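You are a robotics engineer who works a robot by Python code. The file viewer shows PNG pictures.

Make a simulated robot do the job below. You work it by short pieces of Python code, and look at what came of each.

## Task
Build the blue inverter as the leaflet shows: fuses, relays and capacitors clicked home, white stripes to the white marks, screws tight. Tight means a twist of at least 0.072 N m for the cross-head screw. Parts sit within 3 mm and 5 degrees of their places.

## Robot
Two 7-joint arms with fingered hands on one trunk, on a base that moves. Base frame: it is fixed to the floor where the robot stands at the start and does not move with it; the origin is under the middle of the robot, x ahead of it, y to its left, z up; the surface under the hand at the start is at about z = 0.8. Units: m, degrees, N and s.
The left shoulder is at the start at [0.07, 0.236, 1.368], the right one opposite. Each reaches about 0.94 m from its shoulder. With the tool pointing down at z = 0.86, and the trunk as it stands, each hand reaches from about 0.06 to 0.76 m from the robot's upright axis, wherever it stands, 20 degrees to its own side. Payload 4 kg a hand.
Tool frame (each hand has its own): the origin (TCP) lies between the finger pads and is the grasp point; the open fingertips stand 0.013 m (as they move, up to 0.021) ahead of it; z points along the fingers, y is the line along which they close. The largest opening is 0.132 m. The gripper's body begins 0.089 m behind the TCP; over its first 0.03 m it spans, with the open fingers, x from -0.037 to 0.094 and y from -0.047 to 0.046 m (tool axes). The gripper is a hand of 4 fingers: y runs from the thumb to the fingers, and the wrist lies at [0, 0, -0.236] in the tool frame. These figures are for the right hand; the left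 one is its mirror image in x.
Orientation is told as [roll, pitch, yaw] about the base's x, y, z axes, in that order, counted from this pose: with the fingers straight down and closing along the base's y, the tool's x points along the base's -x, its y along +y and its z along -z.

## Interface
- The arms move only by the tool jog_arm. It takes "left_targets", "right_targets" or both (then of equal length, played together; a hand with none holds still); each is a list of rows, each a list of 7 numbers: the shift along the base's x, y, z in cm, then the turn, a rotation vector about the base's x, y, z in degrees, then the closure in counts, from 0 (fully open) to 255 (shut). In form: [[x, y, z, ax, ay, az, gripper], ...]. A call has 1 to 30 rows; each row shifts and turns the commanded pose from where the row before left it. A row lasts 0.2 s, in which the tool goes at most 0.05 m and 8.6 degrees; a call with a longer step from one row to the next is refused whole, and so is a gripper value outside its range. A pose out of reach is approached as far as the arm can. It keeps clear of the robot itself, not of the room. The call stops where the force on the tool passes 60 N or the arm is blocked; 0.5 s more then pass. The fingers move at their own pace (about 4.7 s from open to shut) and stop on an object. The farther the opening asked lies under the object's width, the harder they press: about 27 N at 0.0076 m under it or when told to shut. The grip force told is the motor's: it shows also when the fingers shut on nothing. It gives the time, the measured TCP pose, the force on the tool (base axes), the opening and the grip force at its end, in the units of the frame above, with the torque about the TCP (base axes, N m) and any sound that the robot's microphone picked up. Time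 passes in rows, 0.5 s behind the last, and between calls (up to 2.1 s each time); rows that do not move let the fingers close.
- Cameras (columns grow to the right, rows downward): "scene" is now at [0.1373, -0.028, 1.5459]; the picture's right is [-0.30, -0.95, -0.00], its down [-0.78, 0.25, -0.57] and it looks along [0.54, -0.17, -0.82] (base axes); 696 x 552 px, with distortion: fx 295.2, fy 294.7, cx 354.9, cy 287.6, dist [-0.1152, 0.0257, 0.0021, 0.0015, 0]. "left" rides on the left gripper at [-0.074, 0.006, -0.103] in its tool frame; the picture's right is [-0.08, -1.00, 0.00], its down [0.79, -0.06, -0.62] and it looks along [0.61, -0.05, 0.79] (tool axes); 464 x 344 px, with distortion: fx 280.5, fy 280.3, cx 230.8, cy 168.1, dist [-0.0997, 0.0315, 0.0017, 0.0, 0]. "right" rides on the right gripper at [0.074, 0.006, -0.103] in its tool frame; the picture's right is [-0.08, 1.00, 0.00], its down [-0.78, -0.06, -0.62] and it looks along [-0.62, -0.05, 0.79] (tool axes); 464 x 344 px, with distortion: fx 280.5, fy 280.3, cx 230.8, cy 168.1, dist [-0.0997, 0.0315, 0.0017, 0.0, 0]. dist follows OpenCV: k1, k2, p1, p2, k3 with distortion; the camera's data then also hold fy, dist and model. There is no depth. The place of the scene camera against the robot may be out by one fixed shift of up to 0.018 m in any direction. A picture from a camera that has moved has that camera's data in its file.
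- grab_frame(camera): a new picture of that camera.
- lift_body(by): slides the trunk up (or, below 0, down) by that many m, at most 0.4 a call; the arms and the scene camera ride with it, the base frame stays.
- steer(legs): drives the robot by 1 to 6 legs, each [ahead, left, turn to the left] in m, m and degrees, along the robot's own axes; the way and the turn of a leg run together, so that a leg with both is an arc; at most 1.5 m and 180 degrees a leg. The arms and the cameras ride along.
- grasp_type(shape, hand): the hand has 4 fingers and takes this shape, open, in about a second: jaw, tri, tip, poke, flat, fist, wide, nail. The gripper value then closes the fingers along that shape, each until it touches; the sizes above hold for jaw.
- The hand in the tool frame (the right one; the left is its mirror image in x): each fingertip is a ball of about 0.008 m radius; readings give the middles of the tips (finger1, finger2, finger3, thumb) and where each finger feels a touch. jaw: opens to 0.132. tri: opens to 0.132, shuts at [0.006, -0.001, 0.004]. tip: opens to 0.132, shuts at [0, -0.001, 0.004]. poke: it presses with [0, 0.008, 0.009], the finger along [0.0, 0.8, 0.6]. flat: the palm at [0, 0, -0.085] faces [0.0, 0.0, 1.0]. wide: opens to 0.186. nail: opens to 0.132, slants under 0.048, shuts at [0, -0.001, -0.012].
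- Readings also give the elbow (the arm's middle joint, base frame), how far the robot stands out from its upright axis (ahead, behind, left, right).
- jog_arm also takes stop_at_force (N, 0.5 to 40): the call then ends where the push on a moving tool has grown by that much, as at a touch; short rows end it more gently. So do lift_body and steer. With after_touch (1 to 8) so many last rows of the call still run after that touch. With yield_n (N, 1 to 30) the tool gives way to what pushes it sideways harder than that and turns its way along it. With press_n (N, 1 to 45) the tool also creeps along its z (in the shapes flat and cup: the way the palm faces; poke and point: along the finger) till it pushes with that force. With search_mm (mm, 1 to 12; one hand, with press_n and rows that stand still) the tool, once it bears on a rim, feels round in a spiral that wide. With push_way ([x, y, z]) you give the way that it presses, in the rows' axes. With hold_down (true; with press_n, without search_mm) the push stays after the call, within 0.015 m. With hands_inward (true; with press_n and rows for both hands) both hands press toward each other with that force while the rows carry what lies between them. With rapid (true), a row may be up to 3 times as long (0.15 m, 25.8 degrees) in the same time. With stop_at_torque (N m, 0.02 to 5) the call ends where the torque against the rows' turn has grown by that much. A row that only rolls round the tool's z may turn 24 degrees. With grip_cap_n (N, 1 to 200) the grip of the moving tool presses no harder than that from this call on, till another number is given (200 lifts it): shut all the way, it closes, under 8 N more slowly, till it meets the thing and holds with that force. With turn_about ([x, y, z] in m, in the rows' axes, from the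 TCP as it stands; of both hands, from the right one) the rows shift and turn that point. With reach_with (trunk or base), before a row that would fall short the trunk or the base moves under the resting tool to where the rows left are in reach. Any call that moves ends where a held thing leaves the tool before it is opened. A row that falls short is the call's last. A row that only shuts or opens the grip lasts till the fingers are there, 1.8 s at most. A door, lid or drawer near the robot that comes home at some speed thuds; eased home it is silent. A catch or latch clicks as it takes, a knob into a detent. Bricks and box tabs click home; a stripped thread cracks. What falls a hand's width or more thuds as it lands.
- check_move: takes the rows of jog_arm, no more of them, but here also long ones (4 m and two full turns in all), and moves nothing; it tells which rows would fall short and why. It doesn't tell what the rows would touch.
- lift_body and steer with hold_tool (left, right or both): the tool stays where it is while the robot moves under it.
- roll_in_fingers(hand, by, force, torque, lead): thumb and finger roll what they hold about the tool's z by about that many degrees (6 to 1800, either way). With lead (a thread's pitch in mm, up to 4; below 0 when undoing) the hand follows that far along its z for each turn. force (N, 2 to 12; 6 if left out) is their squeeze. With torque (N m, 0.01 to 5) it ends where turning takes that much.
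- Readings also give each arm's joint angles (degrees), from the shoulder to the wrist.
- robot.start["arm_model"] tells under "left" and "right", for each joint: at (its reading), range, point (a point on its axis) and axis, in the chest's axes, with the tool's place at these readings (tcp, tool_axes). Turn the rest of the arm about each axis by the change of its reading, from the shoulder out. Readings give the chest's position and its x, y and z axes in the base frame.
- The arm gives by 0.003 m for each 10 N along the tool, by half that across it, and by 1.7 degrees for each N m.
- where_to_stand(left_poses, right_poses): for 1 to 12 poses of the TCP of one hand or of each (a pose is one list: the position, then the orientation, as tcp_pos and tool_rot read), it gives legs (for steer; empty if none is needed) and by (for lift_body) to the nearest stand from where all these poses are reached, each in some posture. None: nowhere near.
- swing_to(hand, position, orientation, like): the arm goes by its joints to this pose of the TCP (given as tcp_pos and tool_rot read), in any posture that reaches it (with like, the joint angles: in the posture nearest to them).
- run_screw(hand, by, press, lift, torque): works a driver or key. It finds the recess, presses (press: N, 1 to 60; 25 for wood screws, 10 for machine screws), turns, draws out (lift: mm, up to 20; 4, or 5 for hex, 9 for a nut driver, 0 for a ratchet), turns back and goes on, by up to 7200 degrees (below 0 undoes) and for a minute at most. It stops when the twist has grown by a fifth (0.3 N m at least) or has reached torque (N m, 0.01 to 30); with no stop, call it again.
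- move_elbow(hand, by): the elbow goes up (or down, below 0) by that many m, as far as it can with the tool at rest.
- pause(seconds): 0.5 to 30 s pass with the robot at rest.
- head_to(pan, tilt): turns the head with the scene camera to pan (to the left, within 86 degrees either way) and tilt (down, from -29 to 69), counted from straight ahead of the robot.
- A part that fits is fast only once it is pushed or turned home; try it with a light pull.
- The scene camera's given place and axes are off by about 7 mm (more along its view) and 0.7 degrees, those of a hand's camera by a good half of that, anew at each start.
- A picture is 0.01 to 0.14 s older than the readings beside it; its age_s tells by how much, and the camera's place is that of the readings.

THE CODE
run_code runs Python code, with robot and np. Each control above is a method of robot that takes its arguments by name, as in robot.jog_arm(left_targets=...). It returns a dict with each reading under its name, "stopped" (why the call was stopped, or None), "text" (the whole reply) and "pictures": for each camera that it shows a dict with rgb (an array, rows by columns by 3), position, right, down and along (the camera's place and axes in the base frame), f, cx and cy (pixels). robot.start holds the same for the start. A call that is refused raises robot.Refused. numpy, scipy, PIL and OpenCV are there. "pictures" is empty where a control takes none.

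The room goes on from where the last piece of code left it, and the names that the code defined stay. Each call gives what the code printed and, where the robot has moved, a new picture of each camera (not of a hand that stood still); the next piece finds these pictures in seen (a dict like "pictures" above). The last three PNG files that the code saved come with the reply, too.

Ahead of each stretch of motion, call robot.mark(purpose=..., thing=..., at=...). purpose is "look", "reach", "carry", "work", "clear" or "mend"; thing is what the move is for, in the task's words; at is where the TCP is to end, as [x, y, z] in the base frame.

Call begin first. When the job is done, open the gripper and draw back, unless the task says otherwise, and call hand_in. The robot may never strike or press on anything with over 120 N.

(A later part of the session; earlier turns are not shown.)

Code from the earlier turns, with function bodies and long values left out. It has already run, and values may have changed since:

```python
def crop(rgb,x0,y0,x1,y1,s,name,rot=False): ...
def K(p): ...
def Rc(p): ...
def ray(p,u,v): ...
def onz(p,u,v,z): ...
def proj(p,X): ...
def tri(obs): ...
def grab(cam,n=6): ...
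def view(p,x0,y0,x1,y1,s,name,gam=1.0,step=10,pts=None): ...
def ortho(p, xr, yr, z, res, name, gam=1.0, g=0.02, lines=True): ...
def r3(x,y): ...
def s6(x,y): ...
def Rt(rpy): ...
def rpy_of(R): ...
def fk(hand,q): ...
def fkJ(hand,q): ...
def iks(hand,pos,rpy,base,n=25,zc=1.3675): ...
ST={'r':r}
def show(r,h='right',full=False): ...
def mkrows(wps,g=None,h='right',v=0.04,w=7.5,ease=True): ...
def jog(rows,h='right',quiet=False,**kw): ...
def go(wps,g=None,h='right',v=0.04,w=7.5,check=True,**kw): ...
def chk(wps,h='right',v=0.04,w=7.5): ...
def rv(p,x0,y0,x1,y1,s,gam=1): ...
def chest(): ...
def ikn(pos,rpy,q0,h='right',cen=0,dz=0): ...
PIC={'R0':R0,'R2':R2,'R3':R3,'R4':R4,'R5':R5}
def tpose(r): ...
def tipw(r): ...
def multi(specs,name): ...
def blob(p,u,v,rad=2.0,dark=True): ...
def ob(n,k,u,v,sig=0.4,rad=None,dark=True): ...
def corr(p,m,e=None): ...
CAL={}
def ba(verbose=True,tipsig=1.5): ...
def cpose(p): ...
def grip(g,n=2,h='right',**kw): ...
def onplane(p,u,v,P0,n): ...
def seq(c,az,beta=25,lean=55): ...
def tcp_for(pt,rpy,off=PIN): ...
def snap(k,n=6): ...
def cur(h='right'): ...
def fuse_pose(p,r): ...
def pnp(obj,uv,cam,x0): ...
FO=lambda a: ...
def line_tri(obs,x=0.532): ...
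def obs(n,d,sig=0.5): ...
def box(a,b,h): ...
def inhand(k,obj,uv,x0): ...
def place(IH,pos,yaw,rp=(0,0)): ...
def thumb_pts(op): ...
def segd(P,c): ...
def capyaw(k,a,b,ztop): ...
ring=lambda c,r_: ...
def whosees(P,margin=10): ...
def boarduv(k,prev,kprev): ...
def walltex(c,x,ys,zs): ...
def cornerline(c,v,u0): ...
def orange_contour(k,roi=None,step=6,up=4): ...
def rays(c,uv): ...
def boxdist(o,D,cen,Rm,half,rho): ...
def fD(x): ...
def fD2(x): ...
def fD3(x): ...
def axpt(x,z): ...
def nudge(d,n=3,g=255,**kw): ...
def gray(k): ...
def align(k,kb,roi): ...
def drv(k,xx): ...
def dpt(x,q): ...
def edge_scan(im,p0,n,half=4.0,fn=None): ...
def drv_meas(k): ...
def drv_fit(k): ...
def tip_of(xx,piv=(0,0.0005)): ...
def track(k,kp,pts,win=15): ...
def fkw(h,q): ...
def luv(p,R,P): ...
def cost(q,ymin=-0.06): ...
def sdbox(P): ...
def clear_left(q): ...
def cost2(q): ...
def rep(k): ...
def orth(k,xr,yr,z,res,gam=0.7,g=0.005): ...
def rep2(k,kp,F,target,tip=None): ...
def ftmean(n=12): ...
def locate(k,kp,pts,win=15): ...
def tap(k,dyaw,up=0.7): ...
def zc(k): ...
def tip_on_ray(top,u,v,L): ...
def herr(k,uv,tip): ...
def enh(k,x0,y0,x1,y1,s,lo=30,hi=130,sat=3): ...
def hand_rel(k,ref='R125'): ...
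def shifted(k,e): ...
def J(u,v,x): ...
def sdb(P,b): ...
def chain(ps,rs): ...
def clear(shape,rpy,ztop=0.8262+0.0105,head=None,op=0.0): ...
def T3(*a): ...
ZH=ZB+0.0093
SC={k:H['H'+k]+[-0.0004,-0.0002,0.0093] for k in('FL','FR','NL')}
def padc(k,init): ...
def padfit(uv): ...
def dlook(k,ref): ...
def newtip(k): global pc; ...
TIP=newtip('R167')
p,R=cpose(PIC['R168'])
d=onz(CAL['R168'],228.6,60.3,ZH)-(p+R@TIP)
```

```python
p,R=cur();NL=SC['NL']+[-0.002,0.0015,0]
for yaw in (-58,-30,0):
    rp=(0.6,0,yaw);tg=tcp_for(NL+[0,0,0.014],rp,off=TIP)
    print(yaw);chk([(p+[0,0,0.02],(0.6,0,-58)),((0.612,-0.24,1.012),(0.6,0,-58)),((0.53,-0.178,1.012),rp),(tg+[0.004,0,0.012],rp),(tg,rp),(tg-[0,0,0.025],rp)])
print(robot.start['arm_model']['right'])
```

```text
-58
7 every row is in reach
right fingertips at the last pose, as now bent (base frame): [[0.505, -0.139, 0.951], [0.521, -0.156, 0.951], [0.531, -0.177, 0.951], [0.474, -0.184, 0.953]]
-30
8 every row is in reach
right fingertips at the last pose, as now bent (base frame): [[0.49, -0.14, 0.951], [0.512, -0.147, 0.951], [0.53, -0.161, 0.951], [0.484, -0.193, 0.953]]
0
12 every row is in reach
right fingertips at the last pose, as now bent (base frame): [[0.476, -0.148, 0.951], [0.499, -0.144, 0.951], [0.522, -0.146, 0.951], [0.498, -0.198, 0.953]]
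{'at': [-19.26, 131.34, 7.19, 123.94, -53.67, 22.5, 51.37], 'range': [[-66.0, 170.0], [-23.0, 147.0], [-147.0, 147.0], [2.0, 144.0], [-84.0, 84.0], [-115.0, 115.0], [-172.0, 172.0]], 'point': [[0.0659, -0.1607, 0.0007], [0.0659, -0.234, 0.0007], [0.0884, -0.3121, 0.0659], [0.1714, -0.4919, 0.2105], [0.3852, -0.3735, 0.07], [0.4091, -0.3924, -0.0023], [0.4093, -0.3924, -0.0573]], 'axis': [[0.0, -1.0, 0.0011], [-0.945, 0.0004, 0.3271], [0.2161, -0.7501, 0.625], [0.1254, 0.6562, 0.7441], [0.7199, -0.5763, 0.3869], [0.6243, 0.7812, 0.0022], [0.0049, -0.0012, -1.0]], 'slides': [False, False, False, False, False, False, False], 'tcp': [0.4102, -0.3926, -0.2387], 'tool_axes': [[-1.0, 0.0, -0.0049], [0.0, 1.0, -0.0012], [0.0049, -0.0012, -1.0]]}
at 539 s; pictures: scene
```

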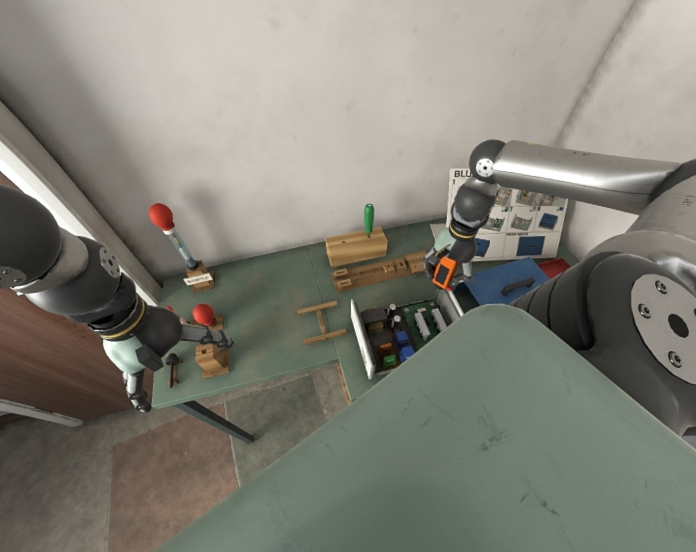

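```python
robot.mark(purpose='work',thing='screw',at=[0.499,-0.168,0.966])
r=jog([[0,0,0.03,0,0,1.8,255],[0,0,0.12,0,0,1.6,255],[0,0,0.3,0,0,0,255],[0,0,0.6,0,0,0,255],[0,0,0.9,0,0,0,255]])
rp=(0.6,0,-56);tg=tcp_for(NL+[0,0,0.016],rp,off=TIP);p,R=cur()
go([(p+[-0.002,0.002,0.02],None),((0.61,-0.238,1.014),(0.6,0,-58)),((0.53,-0.176,1.012),rp),(tg+[0.004,0,0.012],rp),(tg,rp)],v=0.022)
dlook('R171','R170');TIP=newtip('R171');snap('S171',10)
view(CAL['R171'],0,0,464,200,3,'b.png',gam=0.7,step=20)
```

```text
time: 541.0 | tcp_pos: [0.6277, -0.2602, 0.9783] | tool_rot: [0.6, 0.0, -59.6] | force: [0.9, 0.6, -3.0] | ft_torque: [0.0, 0.02, 0.01] | opening: 0.0353 | grip_force: 27.5 | touch: [[0.0195, 0.0194, 0.006], [0.0, 0.0202, 0.0047], [-0.0194, 0.021, 0.0045], [-0.0006, -0.0213, 0.0035]] | joint angles: [105.8, 96.1, -117.9, 113.7, -78.8, -6.6, 97.0] | elbow: [0.3903, -0.4115, 1.3488] | right joints allow a turn about the tool's z of: [70.0, -270.0] | chest position: [0.1351, 0.11, 1.3657] | STOP: None
NOT MOVED right hand would fall short: row 9 (row 9: joint 4, 5 at its end (1 is at the shoulder); short by 0.009 m and 0.0 degrees; the last pose is in reach with the trunk moved by 0.05 m; with reach_with the robot looks for a place from which the rows are in reach)
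right fingertips at the last pose, as now bent (base frame): [[0.504, -0.137, 0.985], [0.52, -0.154, 0.985], [0.532, -0.174, 0.985], [0.476, -0.184, 0.986]]
Traceback (most recent call last):
  File "code228", line 4, in <module>
    go([(p+[-0.002,0.002,0.02],None),((0.61,-0.238,1.014),(0.6,0,-58)),((0.53,-0.176,1.012),rp),(tg+[0.004,0,0.012],rp),(tg,rp)],v=0.022)
    ~~^^^^^^^^^^^^^^^^^^^^^^^^^^^^^^^^^^^^^^^^^^^^^^^^^^^^^^^^^^^^^^^^^^^^^^^^^^^^^^^^^^^^^^^^^^^^^^^^^^^^^^^^^^^^^^^^^^^^^^^^^^^^^^^^^^^
  File "code9", line 38, in go
    if 'every row is in reach' not in c['text']: print('NOT MOVED',c['text']); raise RuntimeError('reach')
                                                                               ^^^^^^^^^^^^^^^^^^^^^^^^^^^
RuntimeError: reach
at 541 s; pictures: scene, right
```

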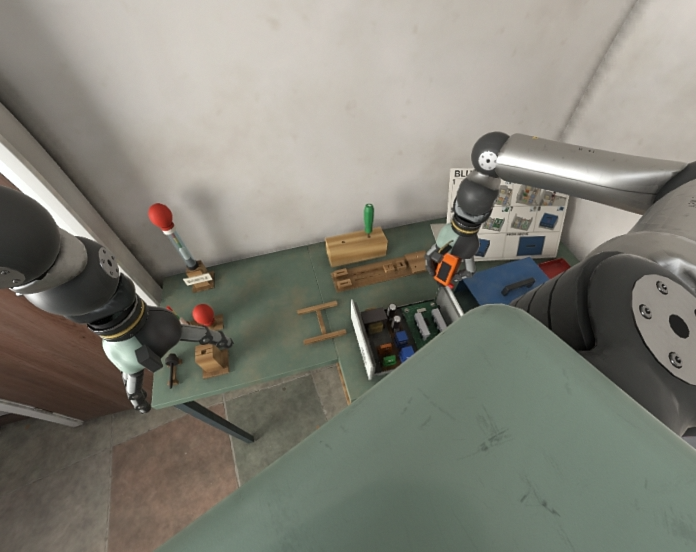

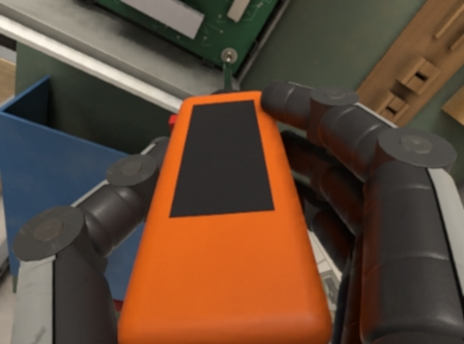

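```python
dlook('R171','R168');TIP=newtip('R171')
import shutil;shutil.copy('a.png','c.png')
show(robot.lift_body(by=0.04))
rp=(0.6,0,-57);tg=tcp_for(NL+[0,0,0.016],rp,off=TIP);p,R=cur()
go([((0.61,-0.243,1.017),(0.6,0,-59)),((0.53,-0.176,1.014),rp),(tg+[0.004,0,0.012],rp),(tg,rp)],v=0.022)
dlook('R172','R171');TIP=newtip('R172');snap('S172',10)
view(CAL['R172'],0,0,464,200,3,'b.png',gam=0.7,step=20)
```

```text
R171 pose [ 0.628  -0.2601  0.9784] [  0.62  -0.02 -59.58] cam-tcp [1.7 0.9 0.6]
tip [ 0.6287 -0.2596  0.8406]
[[227.6  61.4]
 [227.5  59.6]]
pad [ 0.0204  0.0002 -0.0199  0.5348  1.1742 -0.8517] tip [ 0.0007 -0.0014  0.1377]
time: 542.1 | tcp_pos: [0.6275, -0.2594, 1.0182] | tool_rot: [0.6, 0.0, -59.6] | force: [-0.4, 0.3, -3.1] | ft_torque: [0.01, 0.03, 0.0] | opening: 0.0353 | grip_force: 26.8 | touch: [[0.0189, 0.0188, 0.0055], [0.0, 0.021, 0.005], [-0.0188, 0.0213, 0.0054], [0.0003, -0.0219, 0.0033]] | joint angles: [108.5, 96.3, -120.4, 113.8, -79.0, -6.9, 97.0] | elbow: [0.3892, -0.4155, 1.3864] | chest position: [0.1357, 0.109, 1.4055] | STOP: None
time: 544.6 | tcp_pos: [0.4994, -0.1702, 0.9902] | tool_rot: [0.4, -0.1, -57.3] | force: [-0.6, 0.2, -3.3] | ft_torque: [0.0, -0.01, 0.0] | opening: 0.0353 | grip_force: 26.9 | touch: [[0.0193, 0.019, 0.0058], [0.0001, 0.021, 0.0057], [-0.019, 0.0209, 0.0044], [0.0003, -0.0208, 0.0029]] | joint angles: [98.2, 96.9, -124.1, 140.3, -73.1, -20.8, 117.9] | elbow: [0.3839, -0.4186, 1.388] | right joints allow a turn about the tool's z of: [50.0, -290.0] | chest position: [0.1355, 0.1104, 1.407] | STOP: None
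R172 pose [ 0.4996 -0.1703  0.9902] [  0.43  -0.06 -57.29] cam-tcp [ 1.4 -0.6 -0.3]
tip [ 0.499  -0.17    0.8524]
[[226.5  60.7]
 [226.5  55. ]]
pad [ 0.0204  0.0002 -0.0199  0.5383  1.1637 -0.837 ] tip [ 0.0007 -0.0014  0.1377]
at 545 s; pictures: scene, right, left, c.png, a.png, b.png
```

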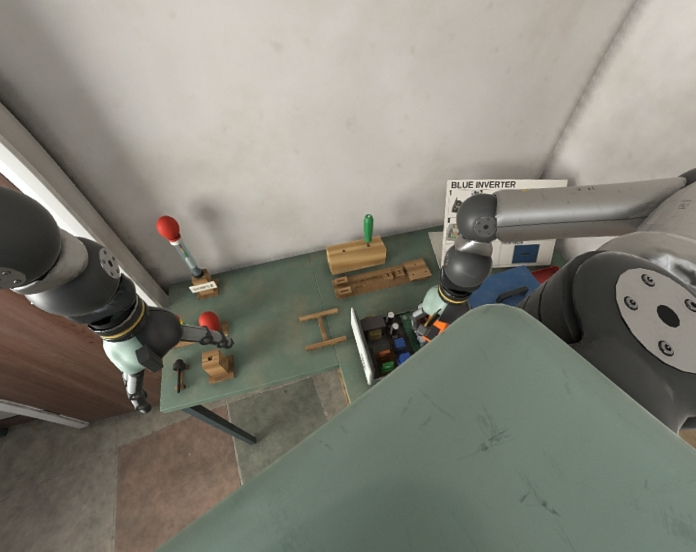

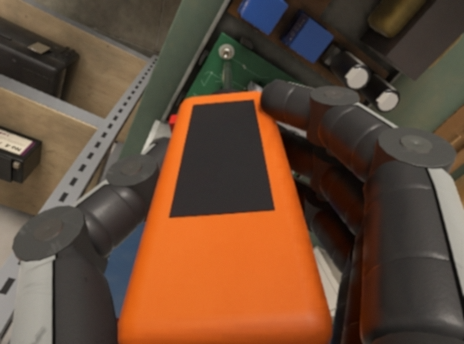

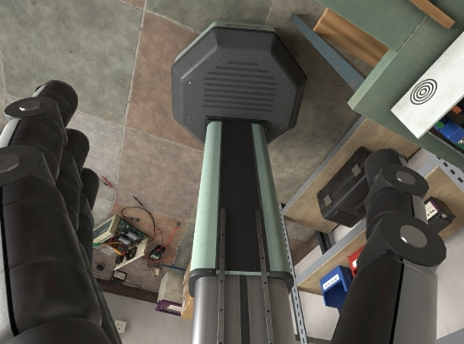

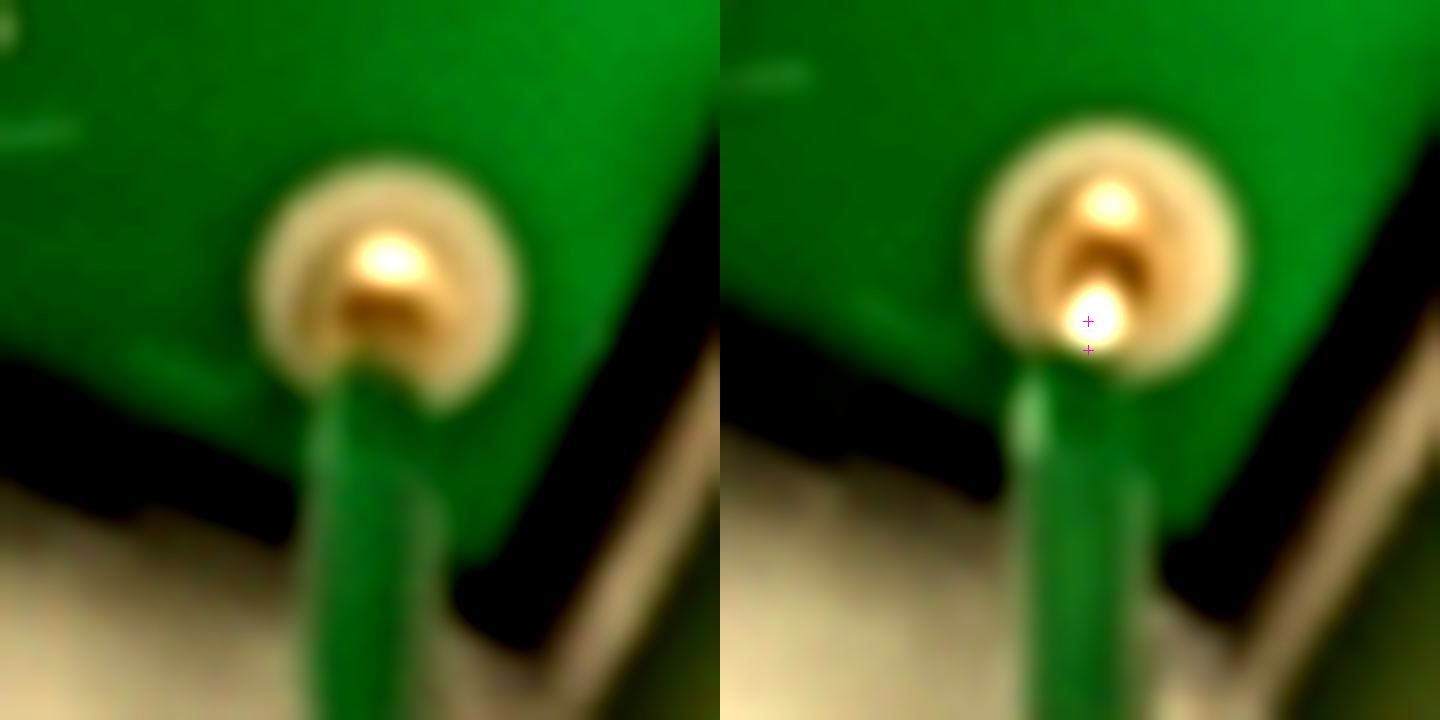

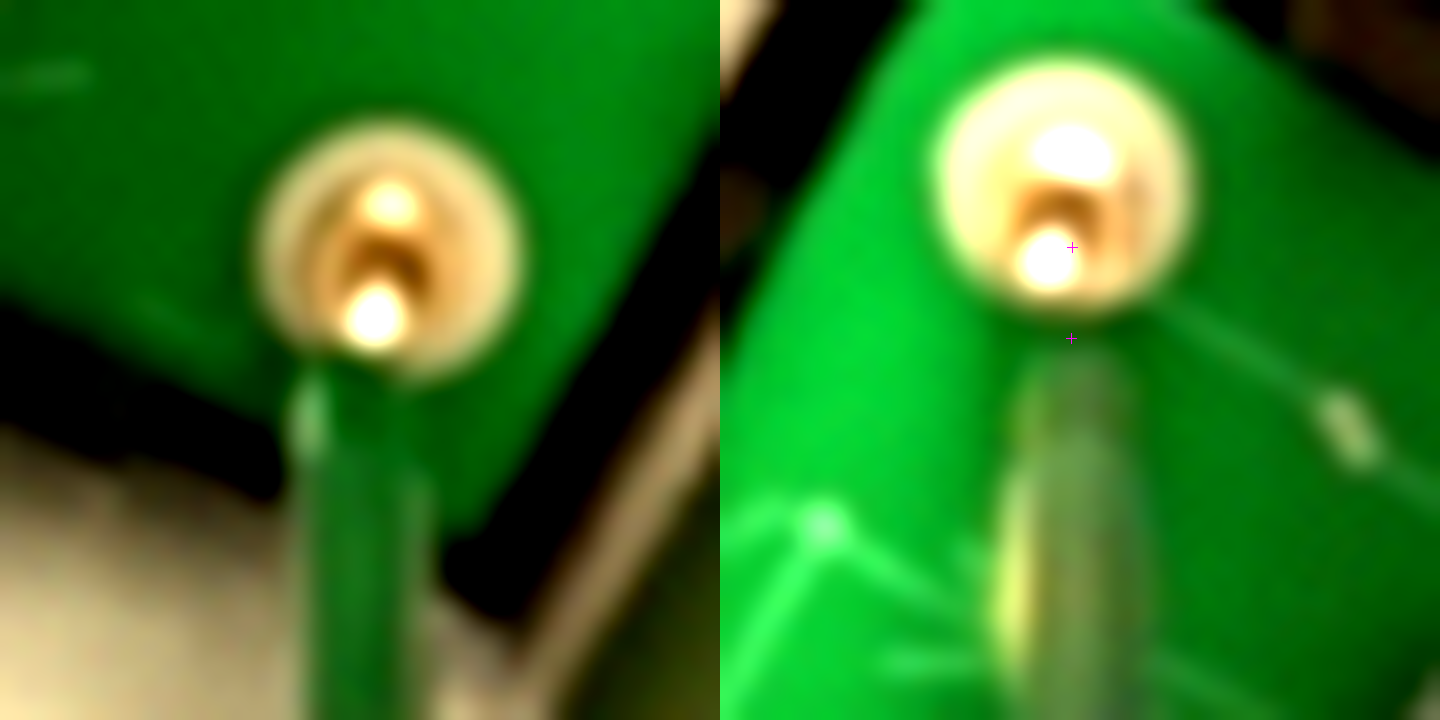

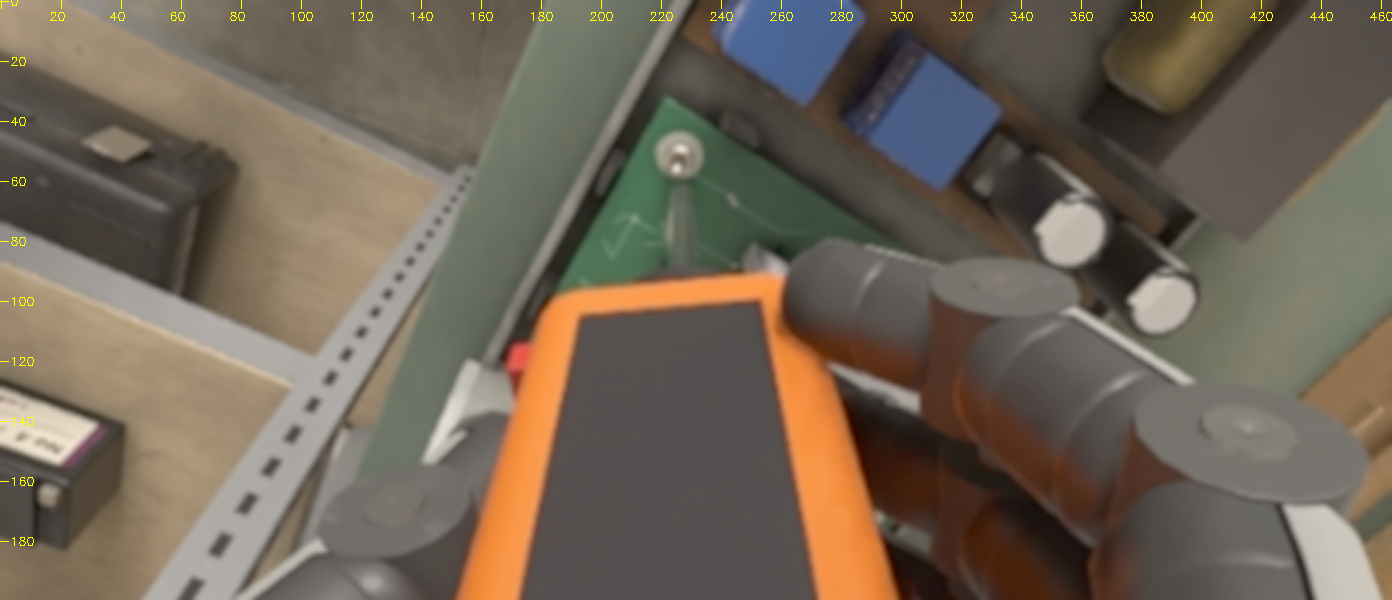

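```python
TIP=TIP+[-0.0004,0,0]
p,R=cpose(PIC['R172']);d=onz(CAL['R172'],225.6,53.6,ZH)-(p+R@TIP);print(d*1000)
nudge(d+[0,0,0.0025],4,stop_at_force=3)
dlook('R173','R172')
multi([(CAL['R173'],205,40,250,85,14,0.8)],'b.png')
```

```text
[ -1.4967   1.0271 -16.9292]
time: 545.7 | tcp_pos: [0.4982, -0.1686, 0.977] | tool_rot: [0.4, -0.1, -57.3] | force: [0.0, 0.3, -3.0] | ft_torque: [-0.01, 0.01, -0.02] | opening: 0.0353 | grip_force: 26.7 | touch: [[0.0197, 0.0192, 0.0055], [0.0004, 0.0205, 0.0049], [-0.0189, 0.0212, 0.0052], [0.0002, -0.0218, 0.003]] | joint angles: [96.2, 95.2, -126.0, 138.9, -69.3, -22.9, 117.0] | elbow: [0.3917, -0.414, 1.3867] | right joints allow a turn about the tool's z of: [50.0, -280.0] | chest position: [0.1357, 0.1105, 1.407] | STOP: None
R173 pose [ 0.4983 -0.1685  0.9767] [  0.42  -0.09 -57.29] cam-tcp [ 0.9  0.7 -1.9]
tip [ 0.4979 -0.1686  0.839 ]
[[226.5  61.2]
 [226.5  59.9]]
at 546 s; pictures: scene, right, a.png, b.png
```

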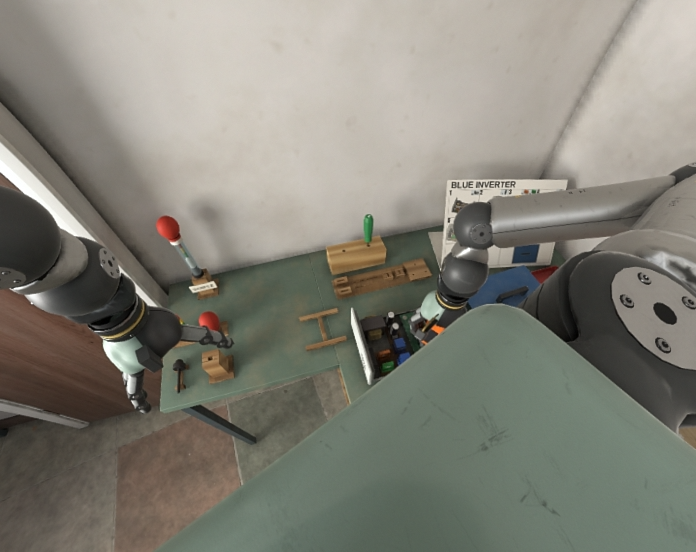

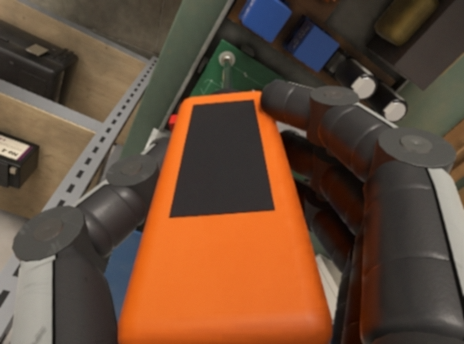

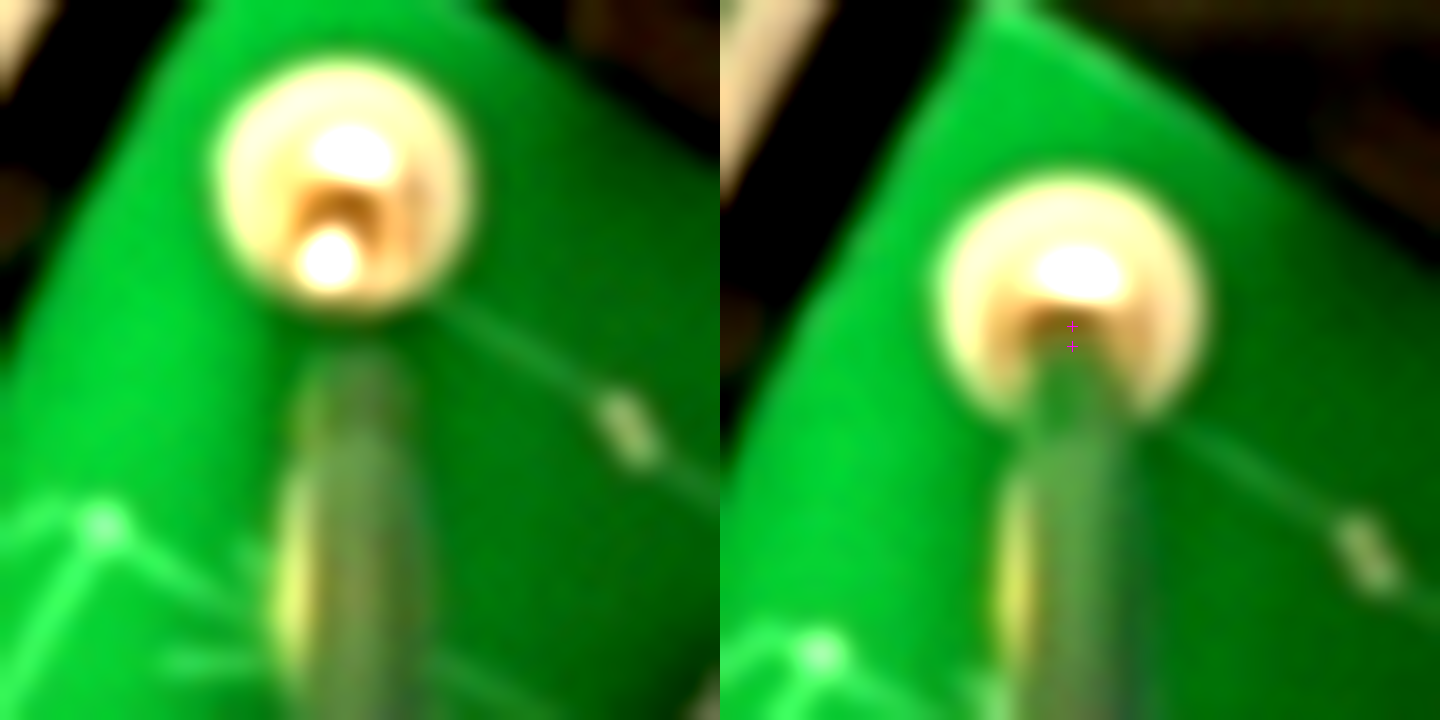

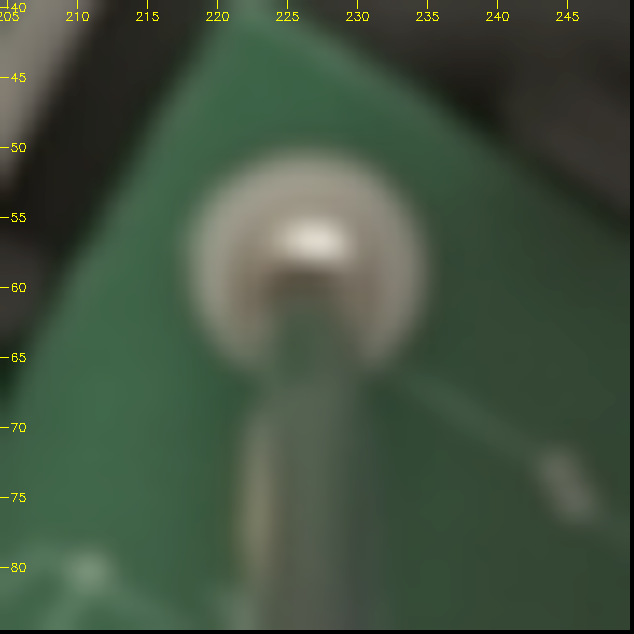

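```python
p,R=cpose(PIC['R173']);d=onz(CAL['R173'],226.1,61.0,ZH)-(p+R@TIP);print(d*1000)
r=jog([[d[0]*50,d[1]*50,-0.1,0,0,0,255],[d[0]*30,d[1]*30,-0.15,0,0,0,255]]+[[0,0,-0.12,0,0,0,255]]*7,stop_at_force=2.5)
dlook('R174','R173');shutil.copy('a.png','c.png')
p,R=cpose(PIC['R174']);t=p+R@TIP
if r['stopped'] and 0.8310<t[2]<0.8337:
    r=jog([[-0.03,-0.03,0,0,0,0,255]]*2+[[0,0,0,0,0,0,255]]*19,press_n=14,push_way=[0,0,-1])
    dlook('R175','R174');newtip('R175')
```

```text
[ 0.0976 -0.9732 -3.4829]
time: 547.5 | tcp_pos: [0.4974, -0.1696, 0.9692] | tool_rot: [0.5, -0.1, -57.3] | force: [-0.2, 0.1, -3.3] | ft_torque: [0.02, 0.0, 0.0] | opening: 0.0352 | grip_force: 26.6 | touch: [[0.0187, 0.0197, 0.0057], [-0.0008, 0.0212, 0.005], [-0.0186, 0.0211, 0.0055], [0.0011, -0.0211, 0.0029]] | joint angles: [95.4, 95.1, -126.6, 138.2, -67.9, -23.5, 115.9] | elbow: [0.3917, -0.414, 1.3867] | right joints allow a turn about the tool's z of: [50.0, -280.0] | chest position: [0.1356, 0.1104, 1.407] | stopped in row 6 (right hand): the force on the tool changed by as much as was asked; the commanded pose now lies on the row's line, as far along as the tool got | STOP: stopped in row 6 (right hand): the force on the tool changed by as much as was asked; the commanded pose now lies on the row's line, as far along as the tool got
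R174 pose [ 0.4976 -0.1696  0.9693] [  0.48  -0.09 -57.3 ] cam-tcp [1.  0.3 0.5]
tip [ 0.4973 -0.1696  0.8315]
[[226.5  61.2]
 [226.5  62.6]]
time: 551.9 | tcp_pos: [0.4971, -0.1692, 0.965] | tool_rot: [0.5, -0.3, -56.2] | force: [-0.5, 0.3, 10.8] | mean force: [0.02, 0.16, 9.57] | ft_torque: [-0.04, 0.0, 0.73] | opening: 0.0362 | grip_force: 27.1 | touch: [[0.0189, 0.0183, 0.0036], [0.0005, 0.0212, 0.0051], [-0.0188, 0.0214, 0.0052], [0.0004, -0.0211, 0.0032]] | joint angles: [94.4, 94.6, -127.0, 137.4, -66.3, -24.1, 113.9] | elbow: [0.3965, -0.4141, 1.3865] | right joints allow a turn about the tool's z of: [50.0, -280.0] | chest position: [0.1333, 0.1111, 1.4062] | heard: click | STOP: None
R175 pose [ 0.4972 -0.1693  0.965 ] [  0.49  -0.21 -56.09] cam-tcp [ 0.5 -0.4  0.3]
tip [ 0.4971 -0.1696  0.8273]
[[226.5  61.2]
 [226.5  64.2]]
pad [ 0.0203 -0.0011 -0.0209  0.2617  1.2241 -3.5078] tip [ 0.0007 -0.0011  0.1367]
at 552 s; pictures: scene, right, c.png, a.png
```

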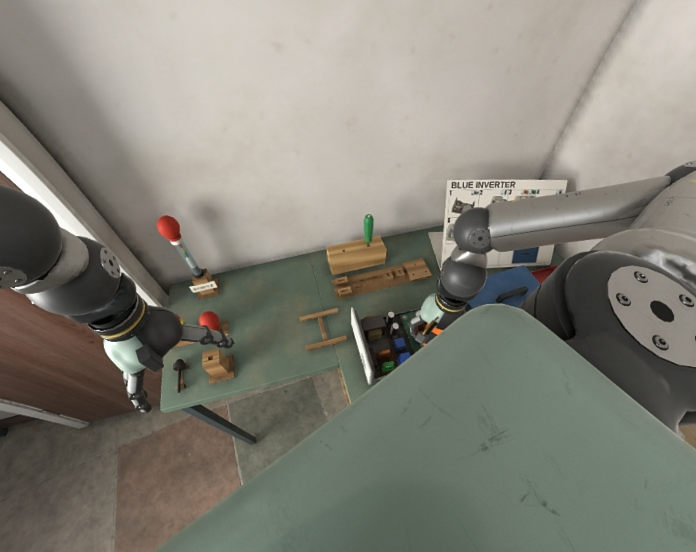

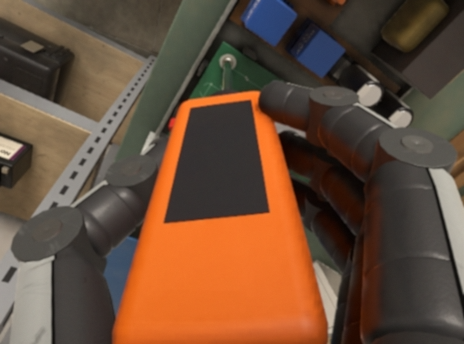

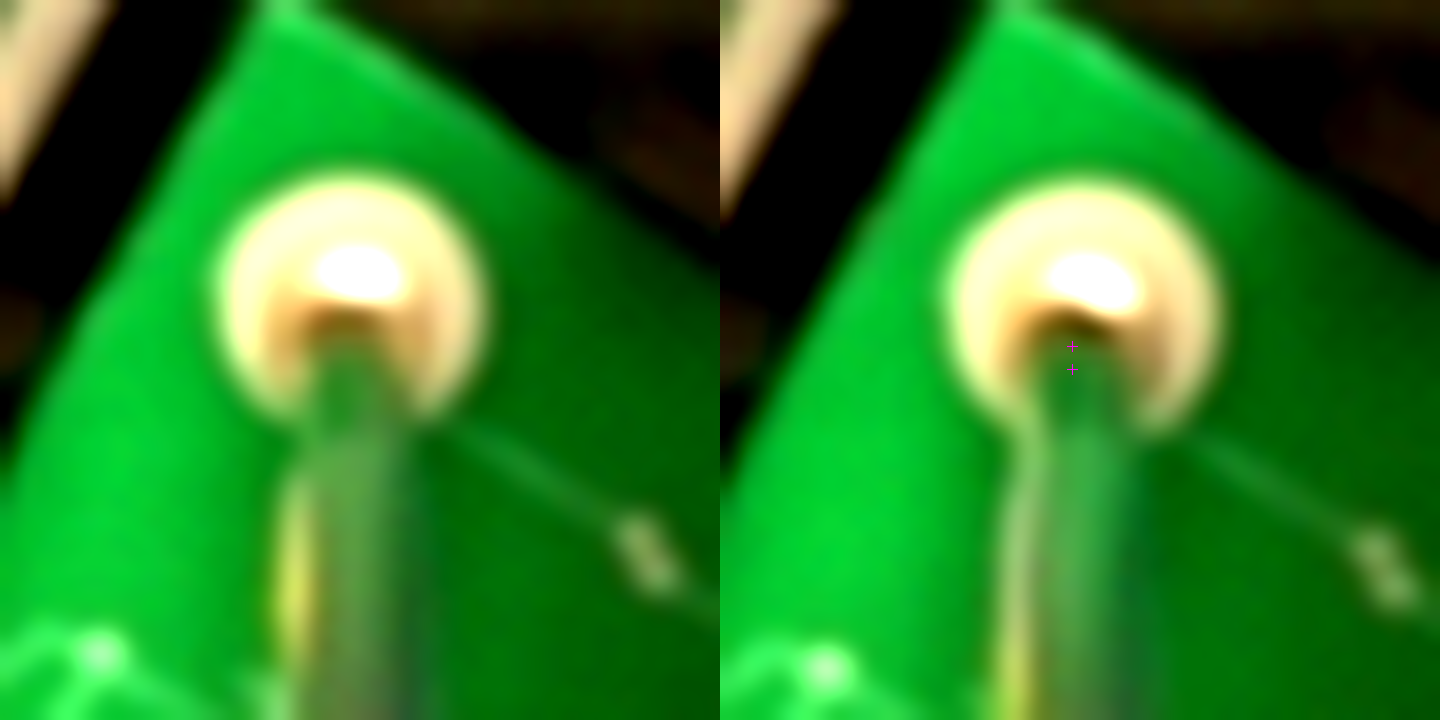

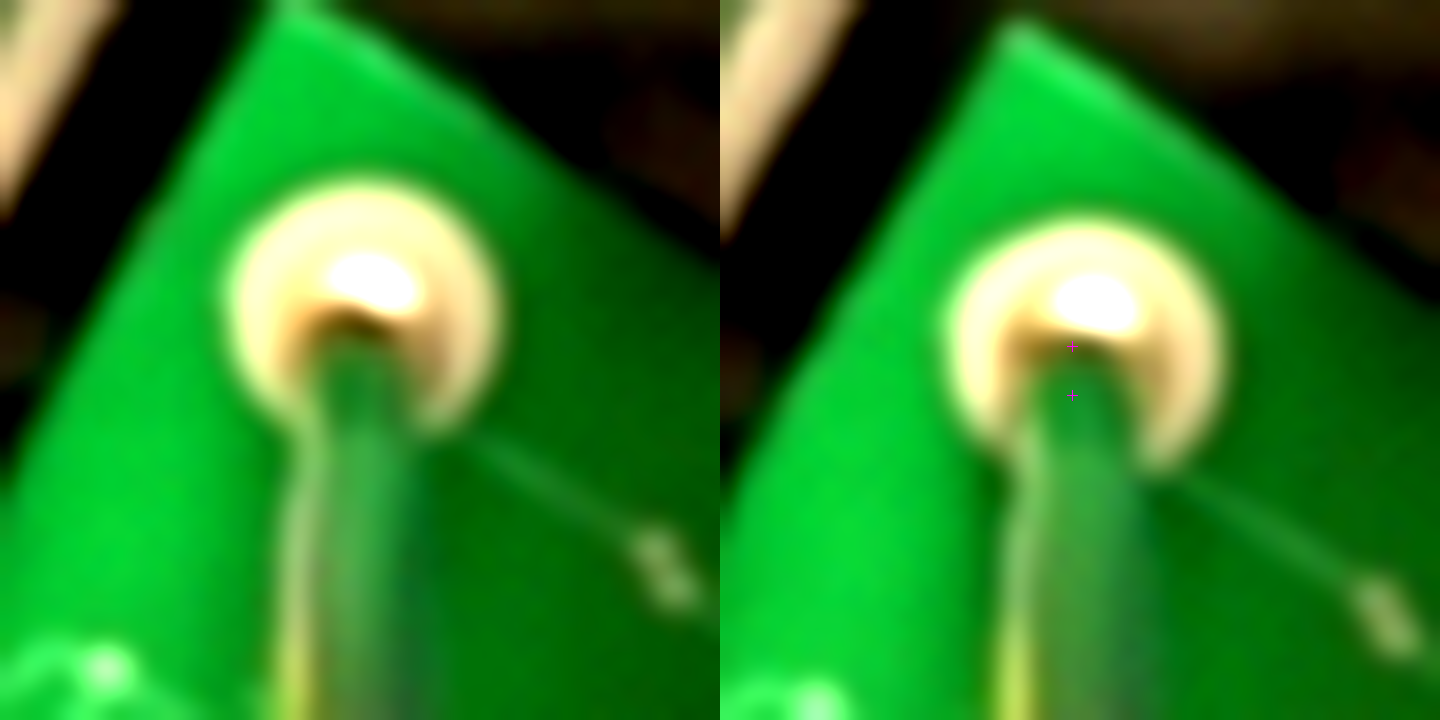

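```python
robot.mark(purpose='carry',thing='electric screwdriver',at=[0.908,-0.069,0.946])
pre=[[0,0,0.03,0,0,1.8,255],[0,0,0.12,0,0,1.6,255],[0,0,0.3,0,0,0,255],[0,0,0.6,0,0,0,255],[0,0,0.9,0,0,0,255]]
r=jog(pre)
rp=(0.4,0,-91.6);DH=np.array([0.9078,-0.0703,0.871]);tg=tcp_for(DH+[0,0,0.018],rp,off=TIP);p,R=cur()
go([(p+[0.002,0,0.022],None),((0.525,-0.167,1.024),None),((0.68,-0.148,1.042),(0.4,0,-72)),(tg+[-0.025,-0.007,0.014],rp),(tg,rp)],v=0.036)
snap('R176',12);snap('S176',10);TIP=newtip('R176')+[-0.0003,0,0]
p,R=cpose(PIC['R176']);t=p+R@TIP;pts=[t,np.r_[t[:2],0.871]];print(t,proj(CAL['R176'],pts))
multi([(CAL['R176'],0,0,464,344,1.5,0.7,pts),(CAL['R176'],200,30,255,90,12,0.7,pts)],'a.png')
view(CAL['S176'],330,230,580,400,5,'b.png',gam=0.8)
```

```text
time: 554.0 | tcp_pos: [0.4982, -0.1692, 0.9802] | tool_rot: [0.3, -0.1, -53.7] | force: [0.1, -0.5, -3.4] | ft_torque: [0.01, 0.0, -0.03] | opening: 0.0359 | grip_force: 27.3 | touch: [[0.0187, 0.0177, 0.0048], [0.0005, 0.0214, 0.0042], [-0.0192, 0.0205, 0.0039], [0.0003, -0.0215, 0.0022]] | joint angles: [95.1, 95.8, -124.0, 139.5, -70.3, -22.3, 113.7] | elbow: [0.3892, -0.4152, 1.3894] | right joints allow a turn about the tool's z of: [50.0, -280.0] | chest position: [0.1347, 0.1106, 1.4076] | STOP: None
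time: 558.0 | tcp_pos: [0.9074, -0.0717, 1.026] | tool_rot: [0.7, -0.1, -91.8] | force: [0.0, 0.3, -2.7] | ft_torque: [-0.01, -0.01, -0.02] | opening: 0.0345 | grip_force: 27.0 | touch: [[0.0192, 0.018, 0.0047], [-0.0001, 0.0211, 0.0053], [-0.0191, 0.0213, 0.0058], [0.0009, -0.0207, 0.0028]] | joint angles: [91.8, 32.5, -116.6, 39.8, -73.3, 19.9, 121.9] | elbow: [0.6224, -0.1333, 1.4011] | right joints allow a turn about the tool's z of: [60.0, -310.0] | chest position: [0.1376, 0.1108, 1.4051] | STOP: None
R176 pose [ 0.9073 -0.0716  1.0259] [  0.64  -0.12 -91.76] cam-tcp [-0.4  0.6 -0.7]
pad [ 0.0205 -0.0004 -0.0199 -0.0735  0.9475 -0.8866] tip [ 0.0002 -0.0003  0.1376]
[ 0.9085 -0.072   0.8883] [[227.8797  61.5279]
 [227.757   55.6797]]
at 558 s; pictures: scene, right, a.png, b.png
```

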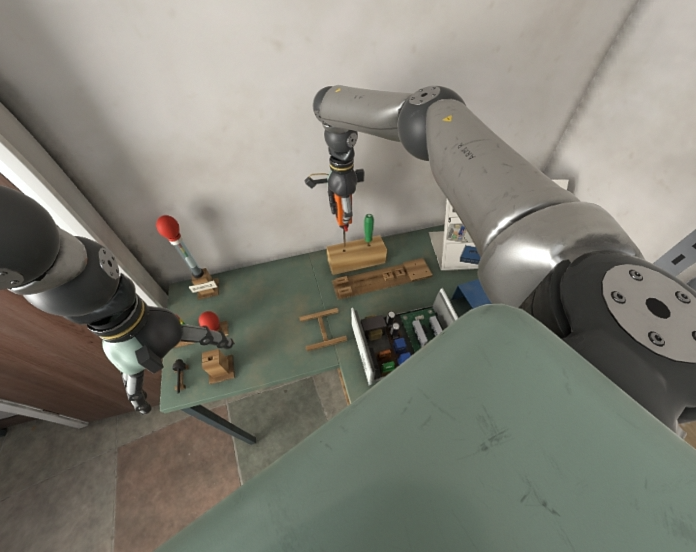

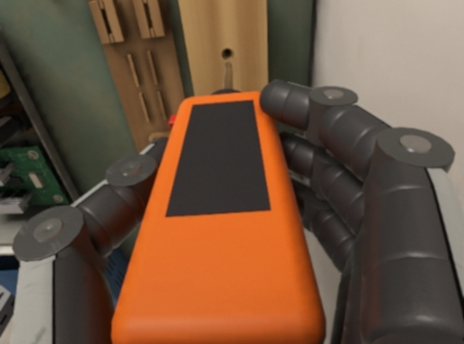

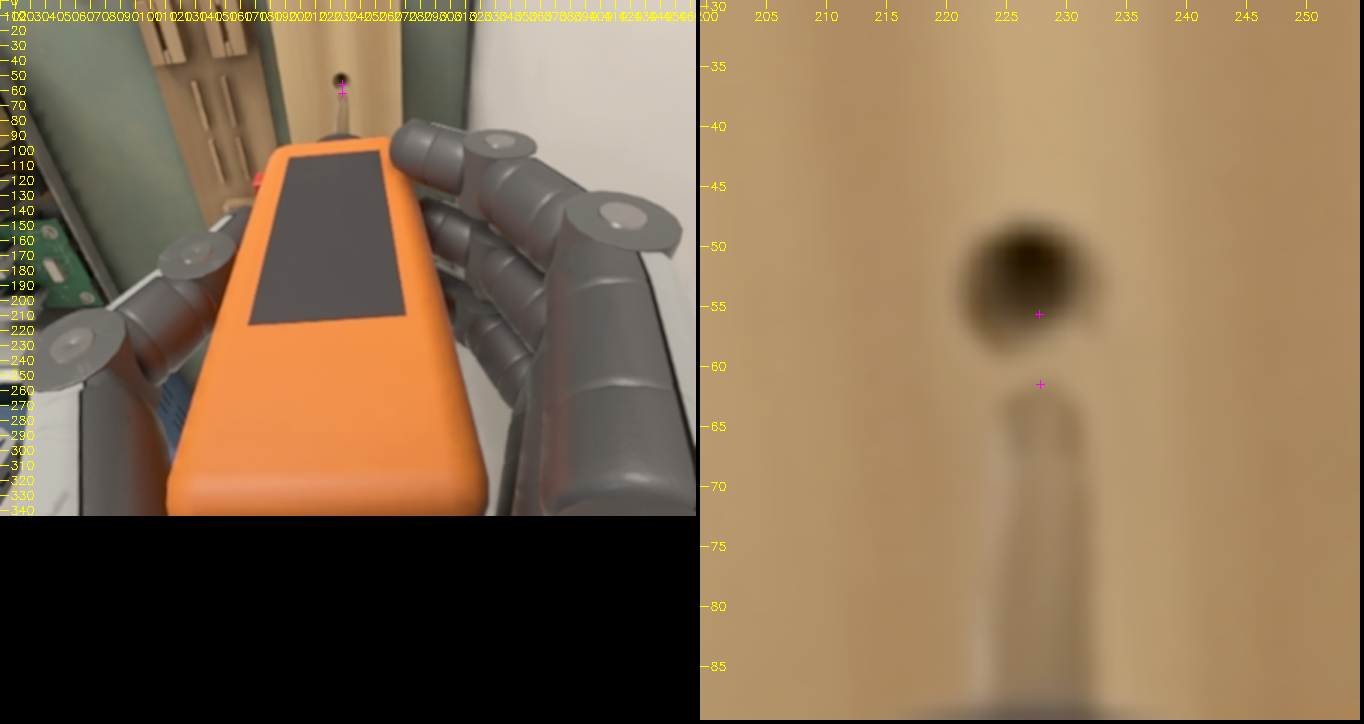

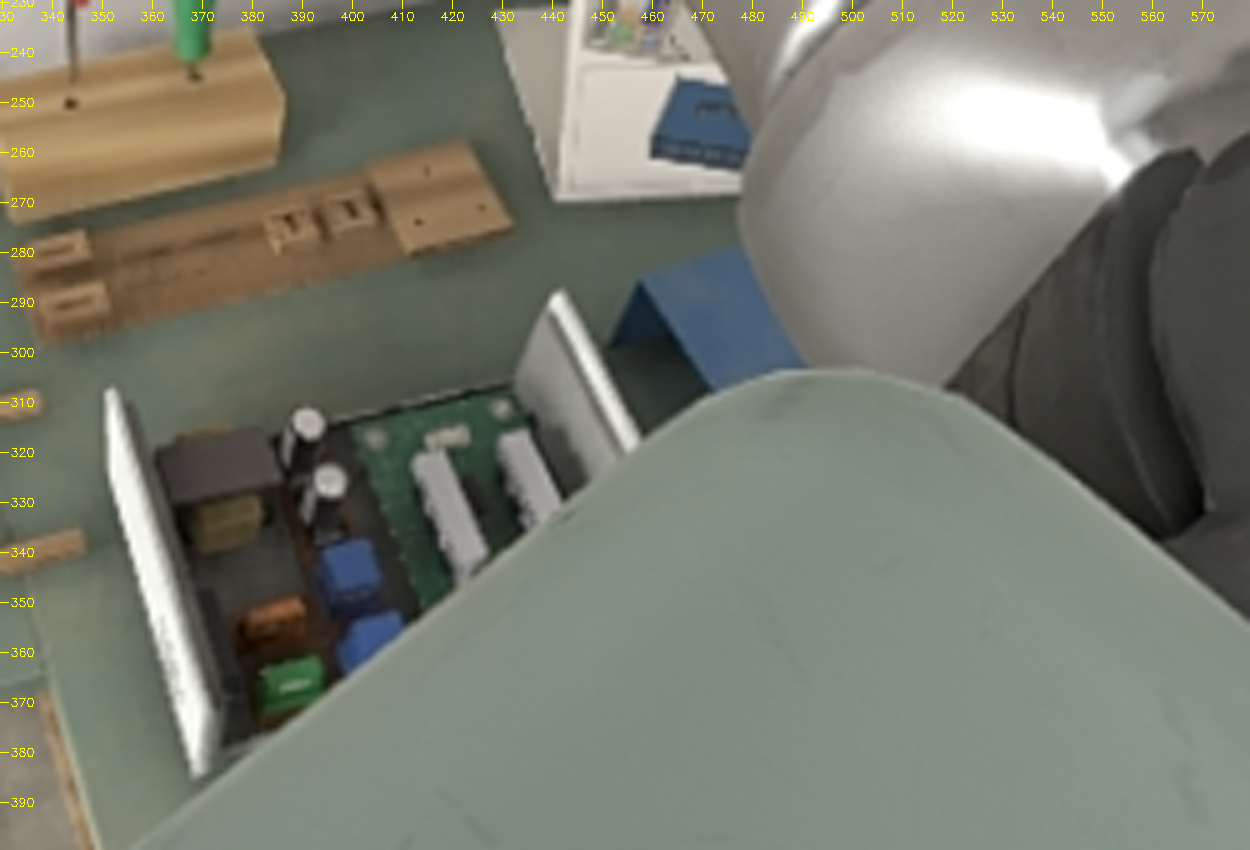

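```python
p,R=cpose(PIC['R176']);d=onz(CAL['R176'],227,53.6,0.871)-(p+R@TIP);print(d*1000)
p=cur()[0];a=p+[d[0],d[1],-0.012];rp=(0.1,0,-91.8);b=np.array([a[0]+0.0007,a[1],0.953])
go([(a,None),((a+b)/2,rp),(b,rp)],v=0.012,stop_at_force=4)
if not ST['r']['stopped']:
    jog([[0,0,-0.15,0,0,0,255]]*7,stop_at_force=3)
snap('R177',8);snap('S177');newtip('R177')
multi([(CAL['R177'],0,0,464,344,1.5,0.7),(CAL['R161'],0,0,464,344,1.5,0.7)],'a.png')
```

```text
[ -0.4566   1.8781 -17.258 ]
time: 562.1 | tcp_pos: [0.907, -0.0691, 0.9545] | tool_rot: [0.2, 0.1, -91.7] | force: [0.7, 0.6, -3.3] | ft_torque: [0.0, -0.04, 0.0] | opening: 0.0345 | grip_force: 27.1 | touch: [[0.0196, 0.018, 0.0049], [-0.0003, 0.0215, 0.0055], [-0.0196, 0.0207, 0.0051], [0.0004, -0.0203, 0.0025]] | joint angles: [82.8, 26.0, -120.9, 27.5, -66.1, 26.1, 120.8] | elbow: [0.6216, -0.1012, 1.3483] | right joints allow a turn about the tool's z of: [60.0, -310.0] | chest position: [0.1358, 0.1121, 1.4071] | STOP: None
time: 564.2 | tcp_pos: [0.9074, -0.0711, 0.9454] | tool_rot: [0.1, 0.2, -91.6] | force: [-0.1, -1.3, -1.9] | ft_torque: [0.0, 0.01, -0.01] | opening: 0.035 | grip_force: 26.9 | touch: [[0.0189, 0.0176, 0.0052], [-0.0001, 0.0209, 0.0047], [-0.0192, 0.0208, 0.0043], [0.0001, -0.0212, 0.0032]] | joint angles: [81.4, 24.2, -122.8, 24.3, -65.0, 28.5, 120.7] | elbow: [0.6178, -0.0882, 1.3416] | right joints allow a turn about the tool's z of: [50.0, -310.0] | chest position: [0.1358, 0.1123, 1.4071] | stopped in row 7 (right hand): the force on the tool changed by as much as was asked; the commanded pose now lies on the row's line, as far along as the tool got | STOP: stopped in row 7 (right hand): the force on the tool changed by as much as was asked; the commanded pose now lies on the row's line, as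 far along as the tool got
R177 pose [ 0.9075 -0.0707  0.9455] [  0.07   0.15 -91.66] cam-tcp [0.9 2.6 0.8]
pad [ 0.0204 -0.0005 -0.02   -0.177   1.2345 -0.8706] tip [ 0.0009 -0.0002  0.1376]
at 564 s; pictures: scene, right, a.png
```

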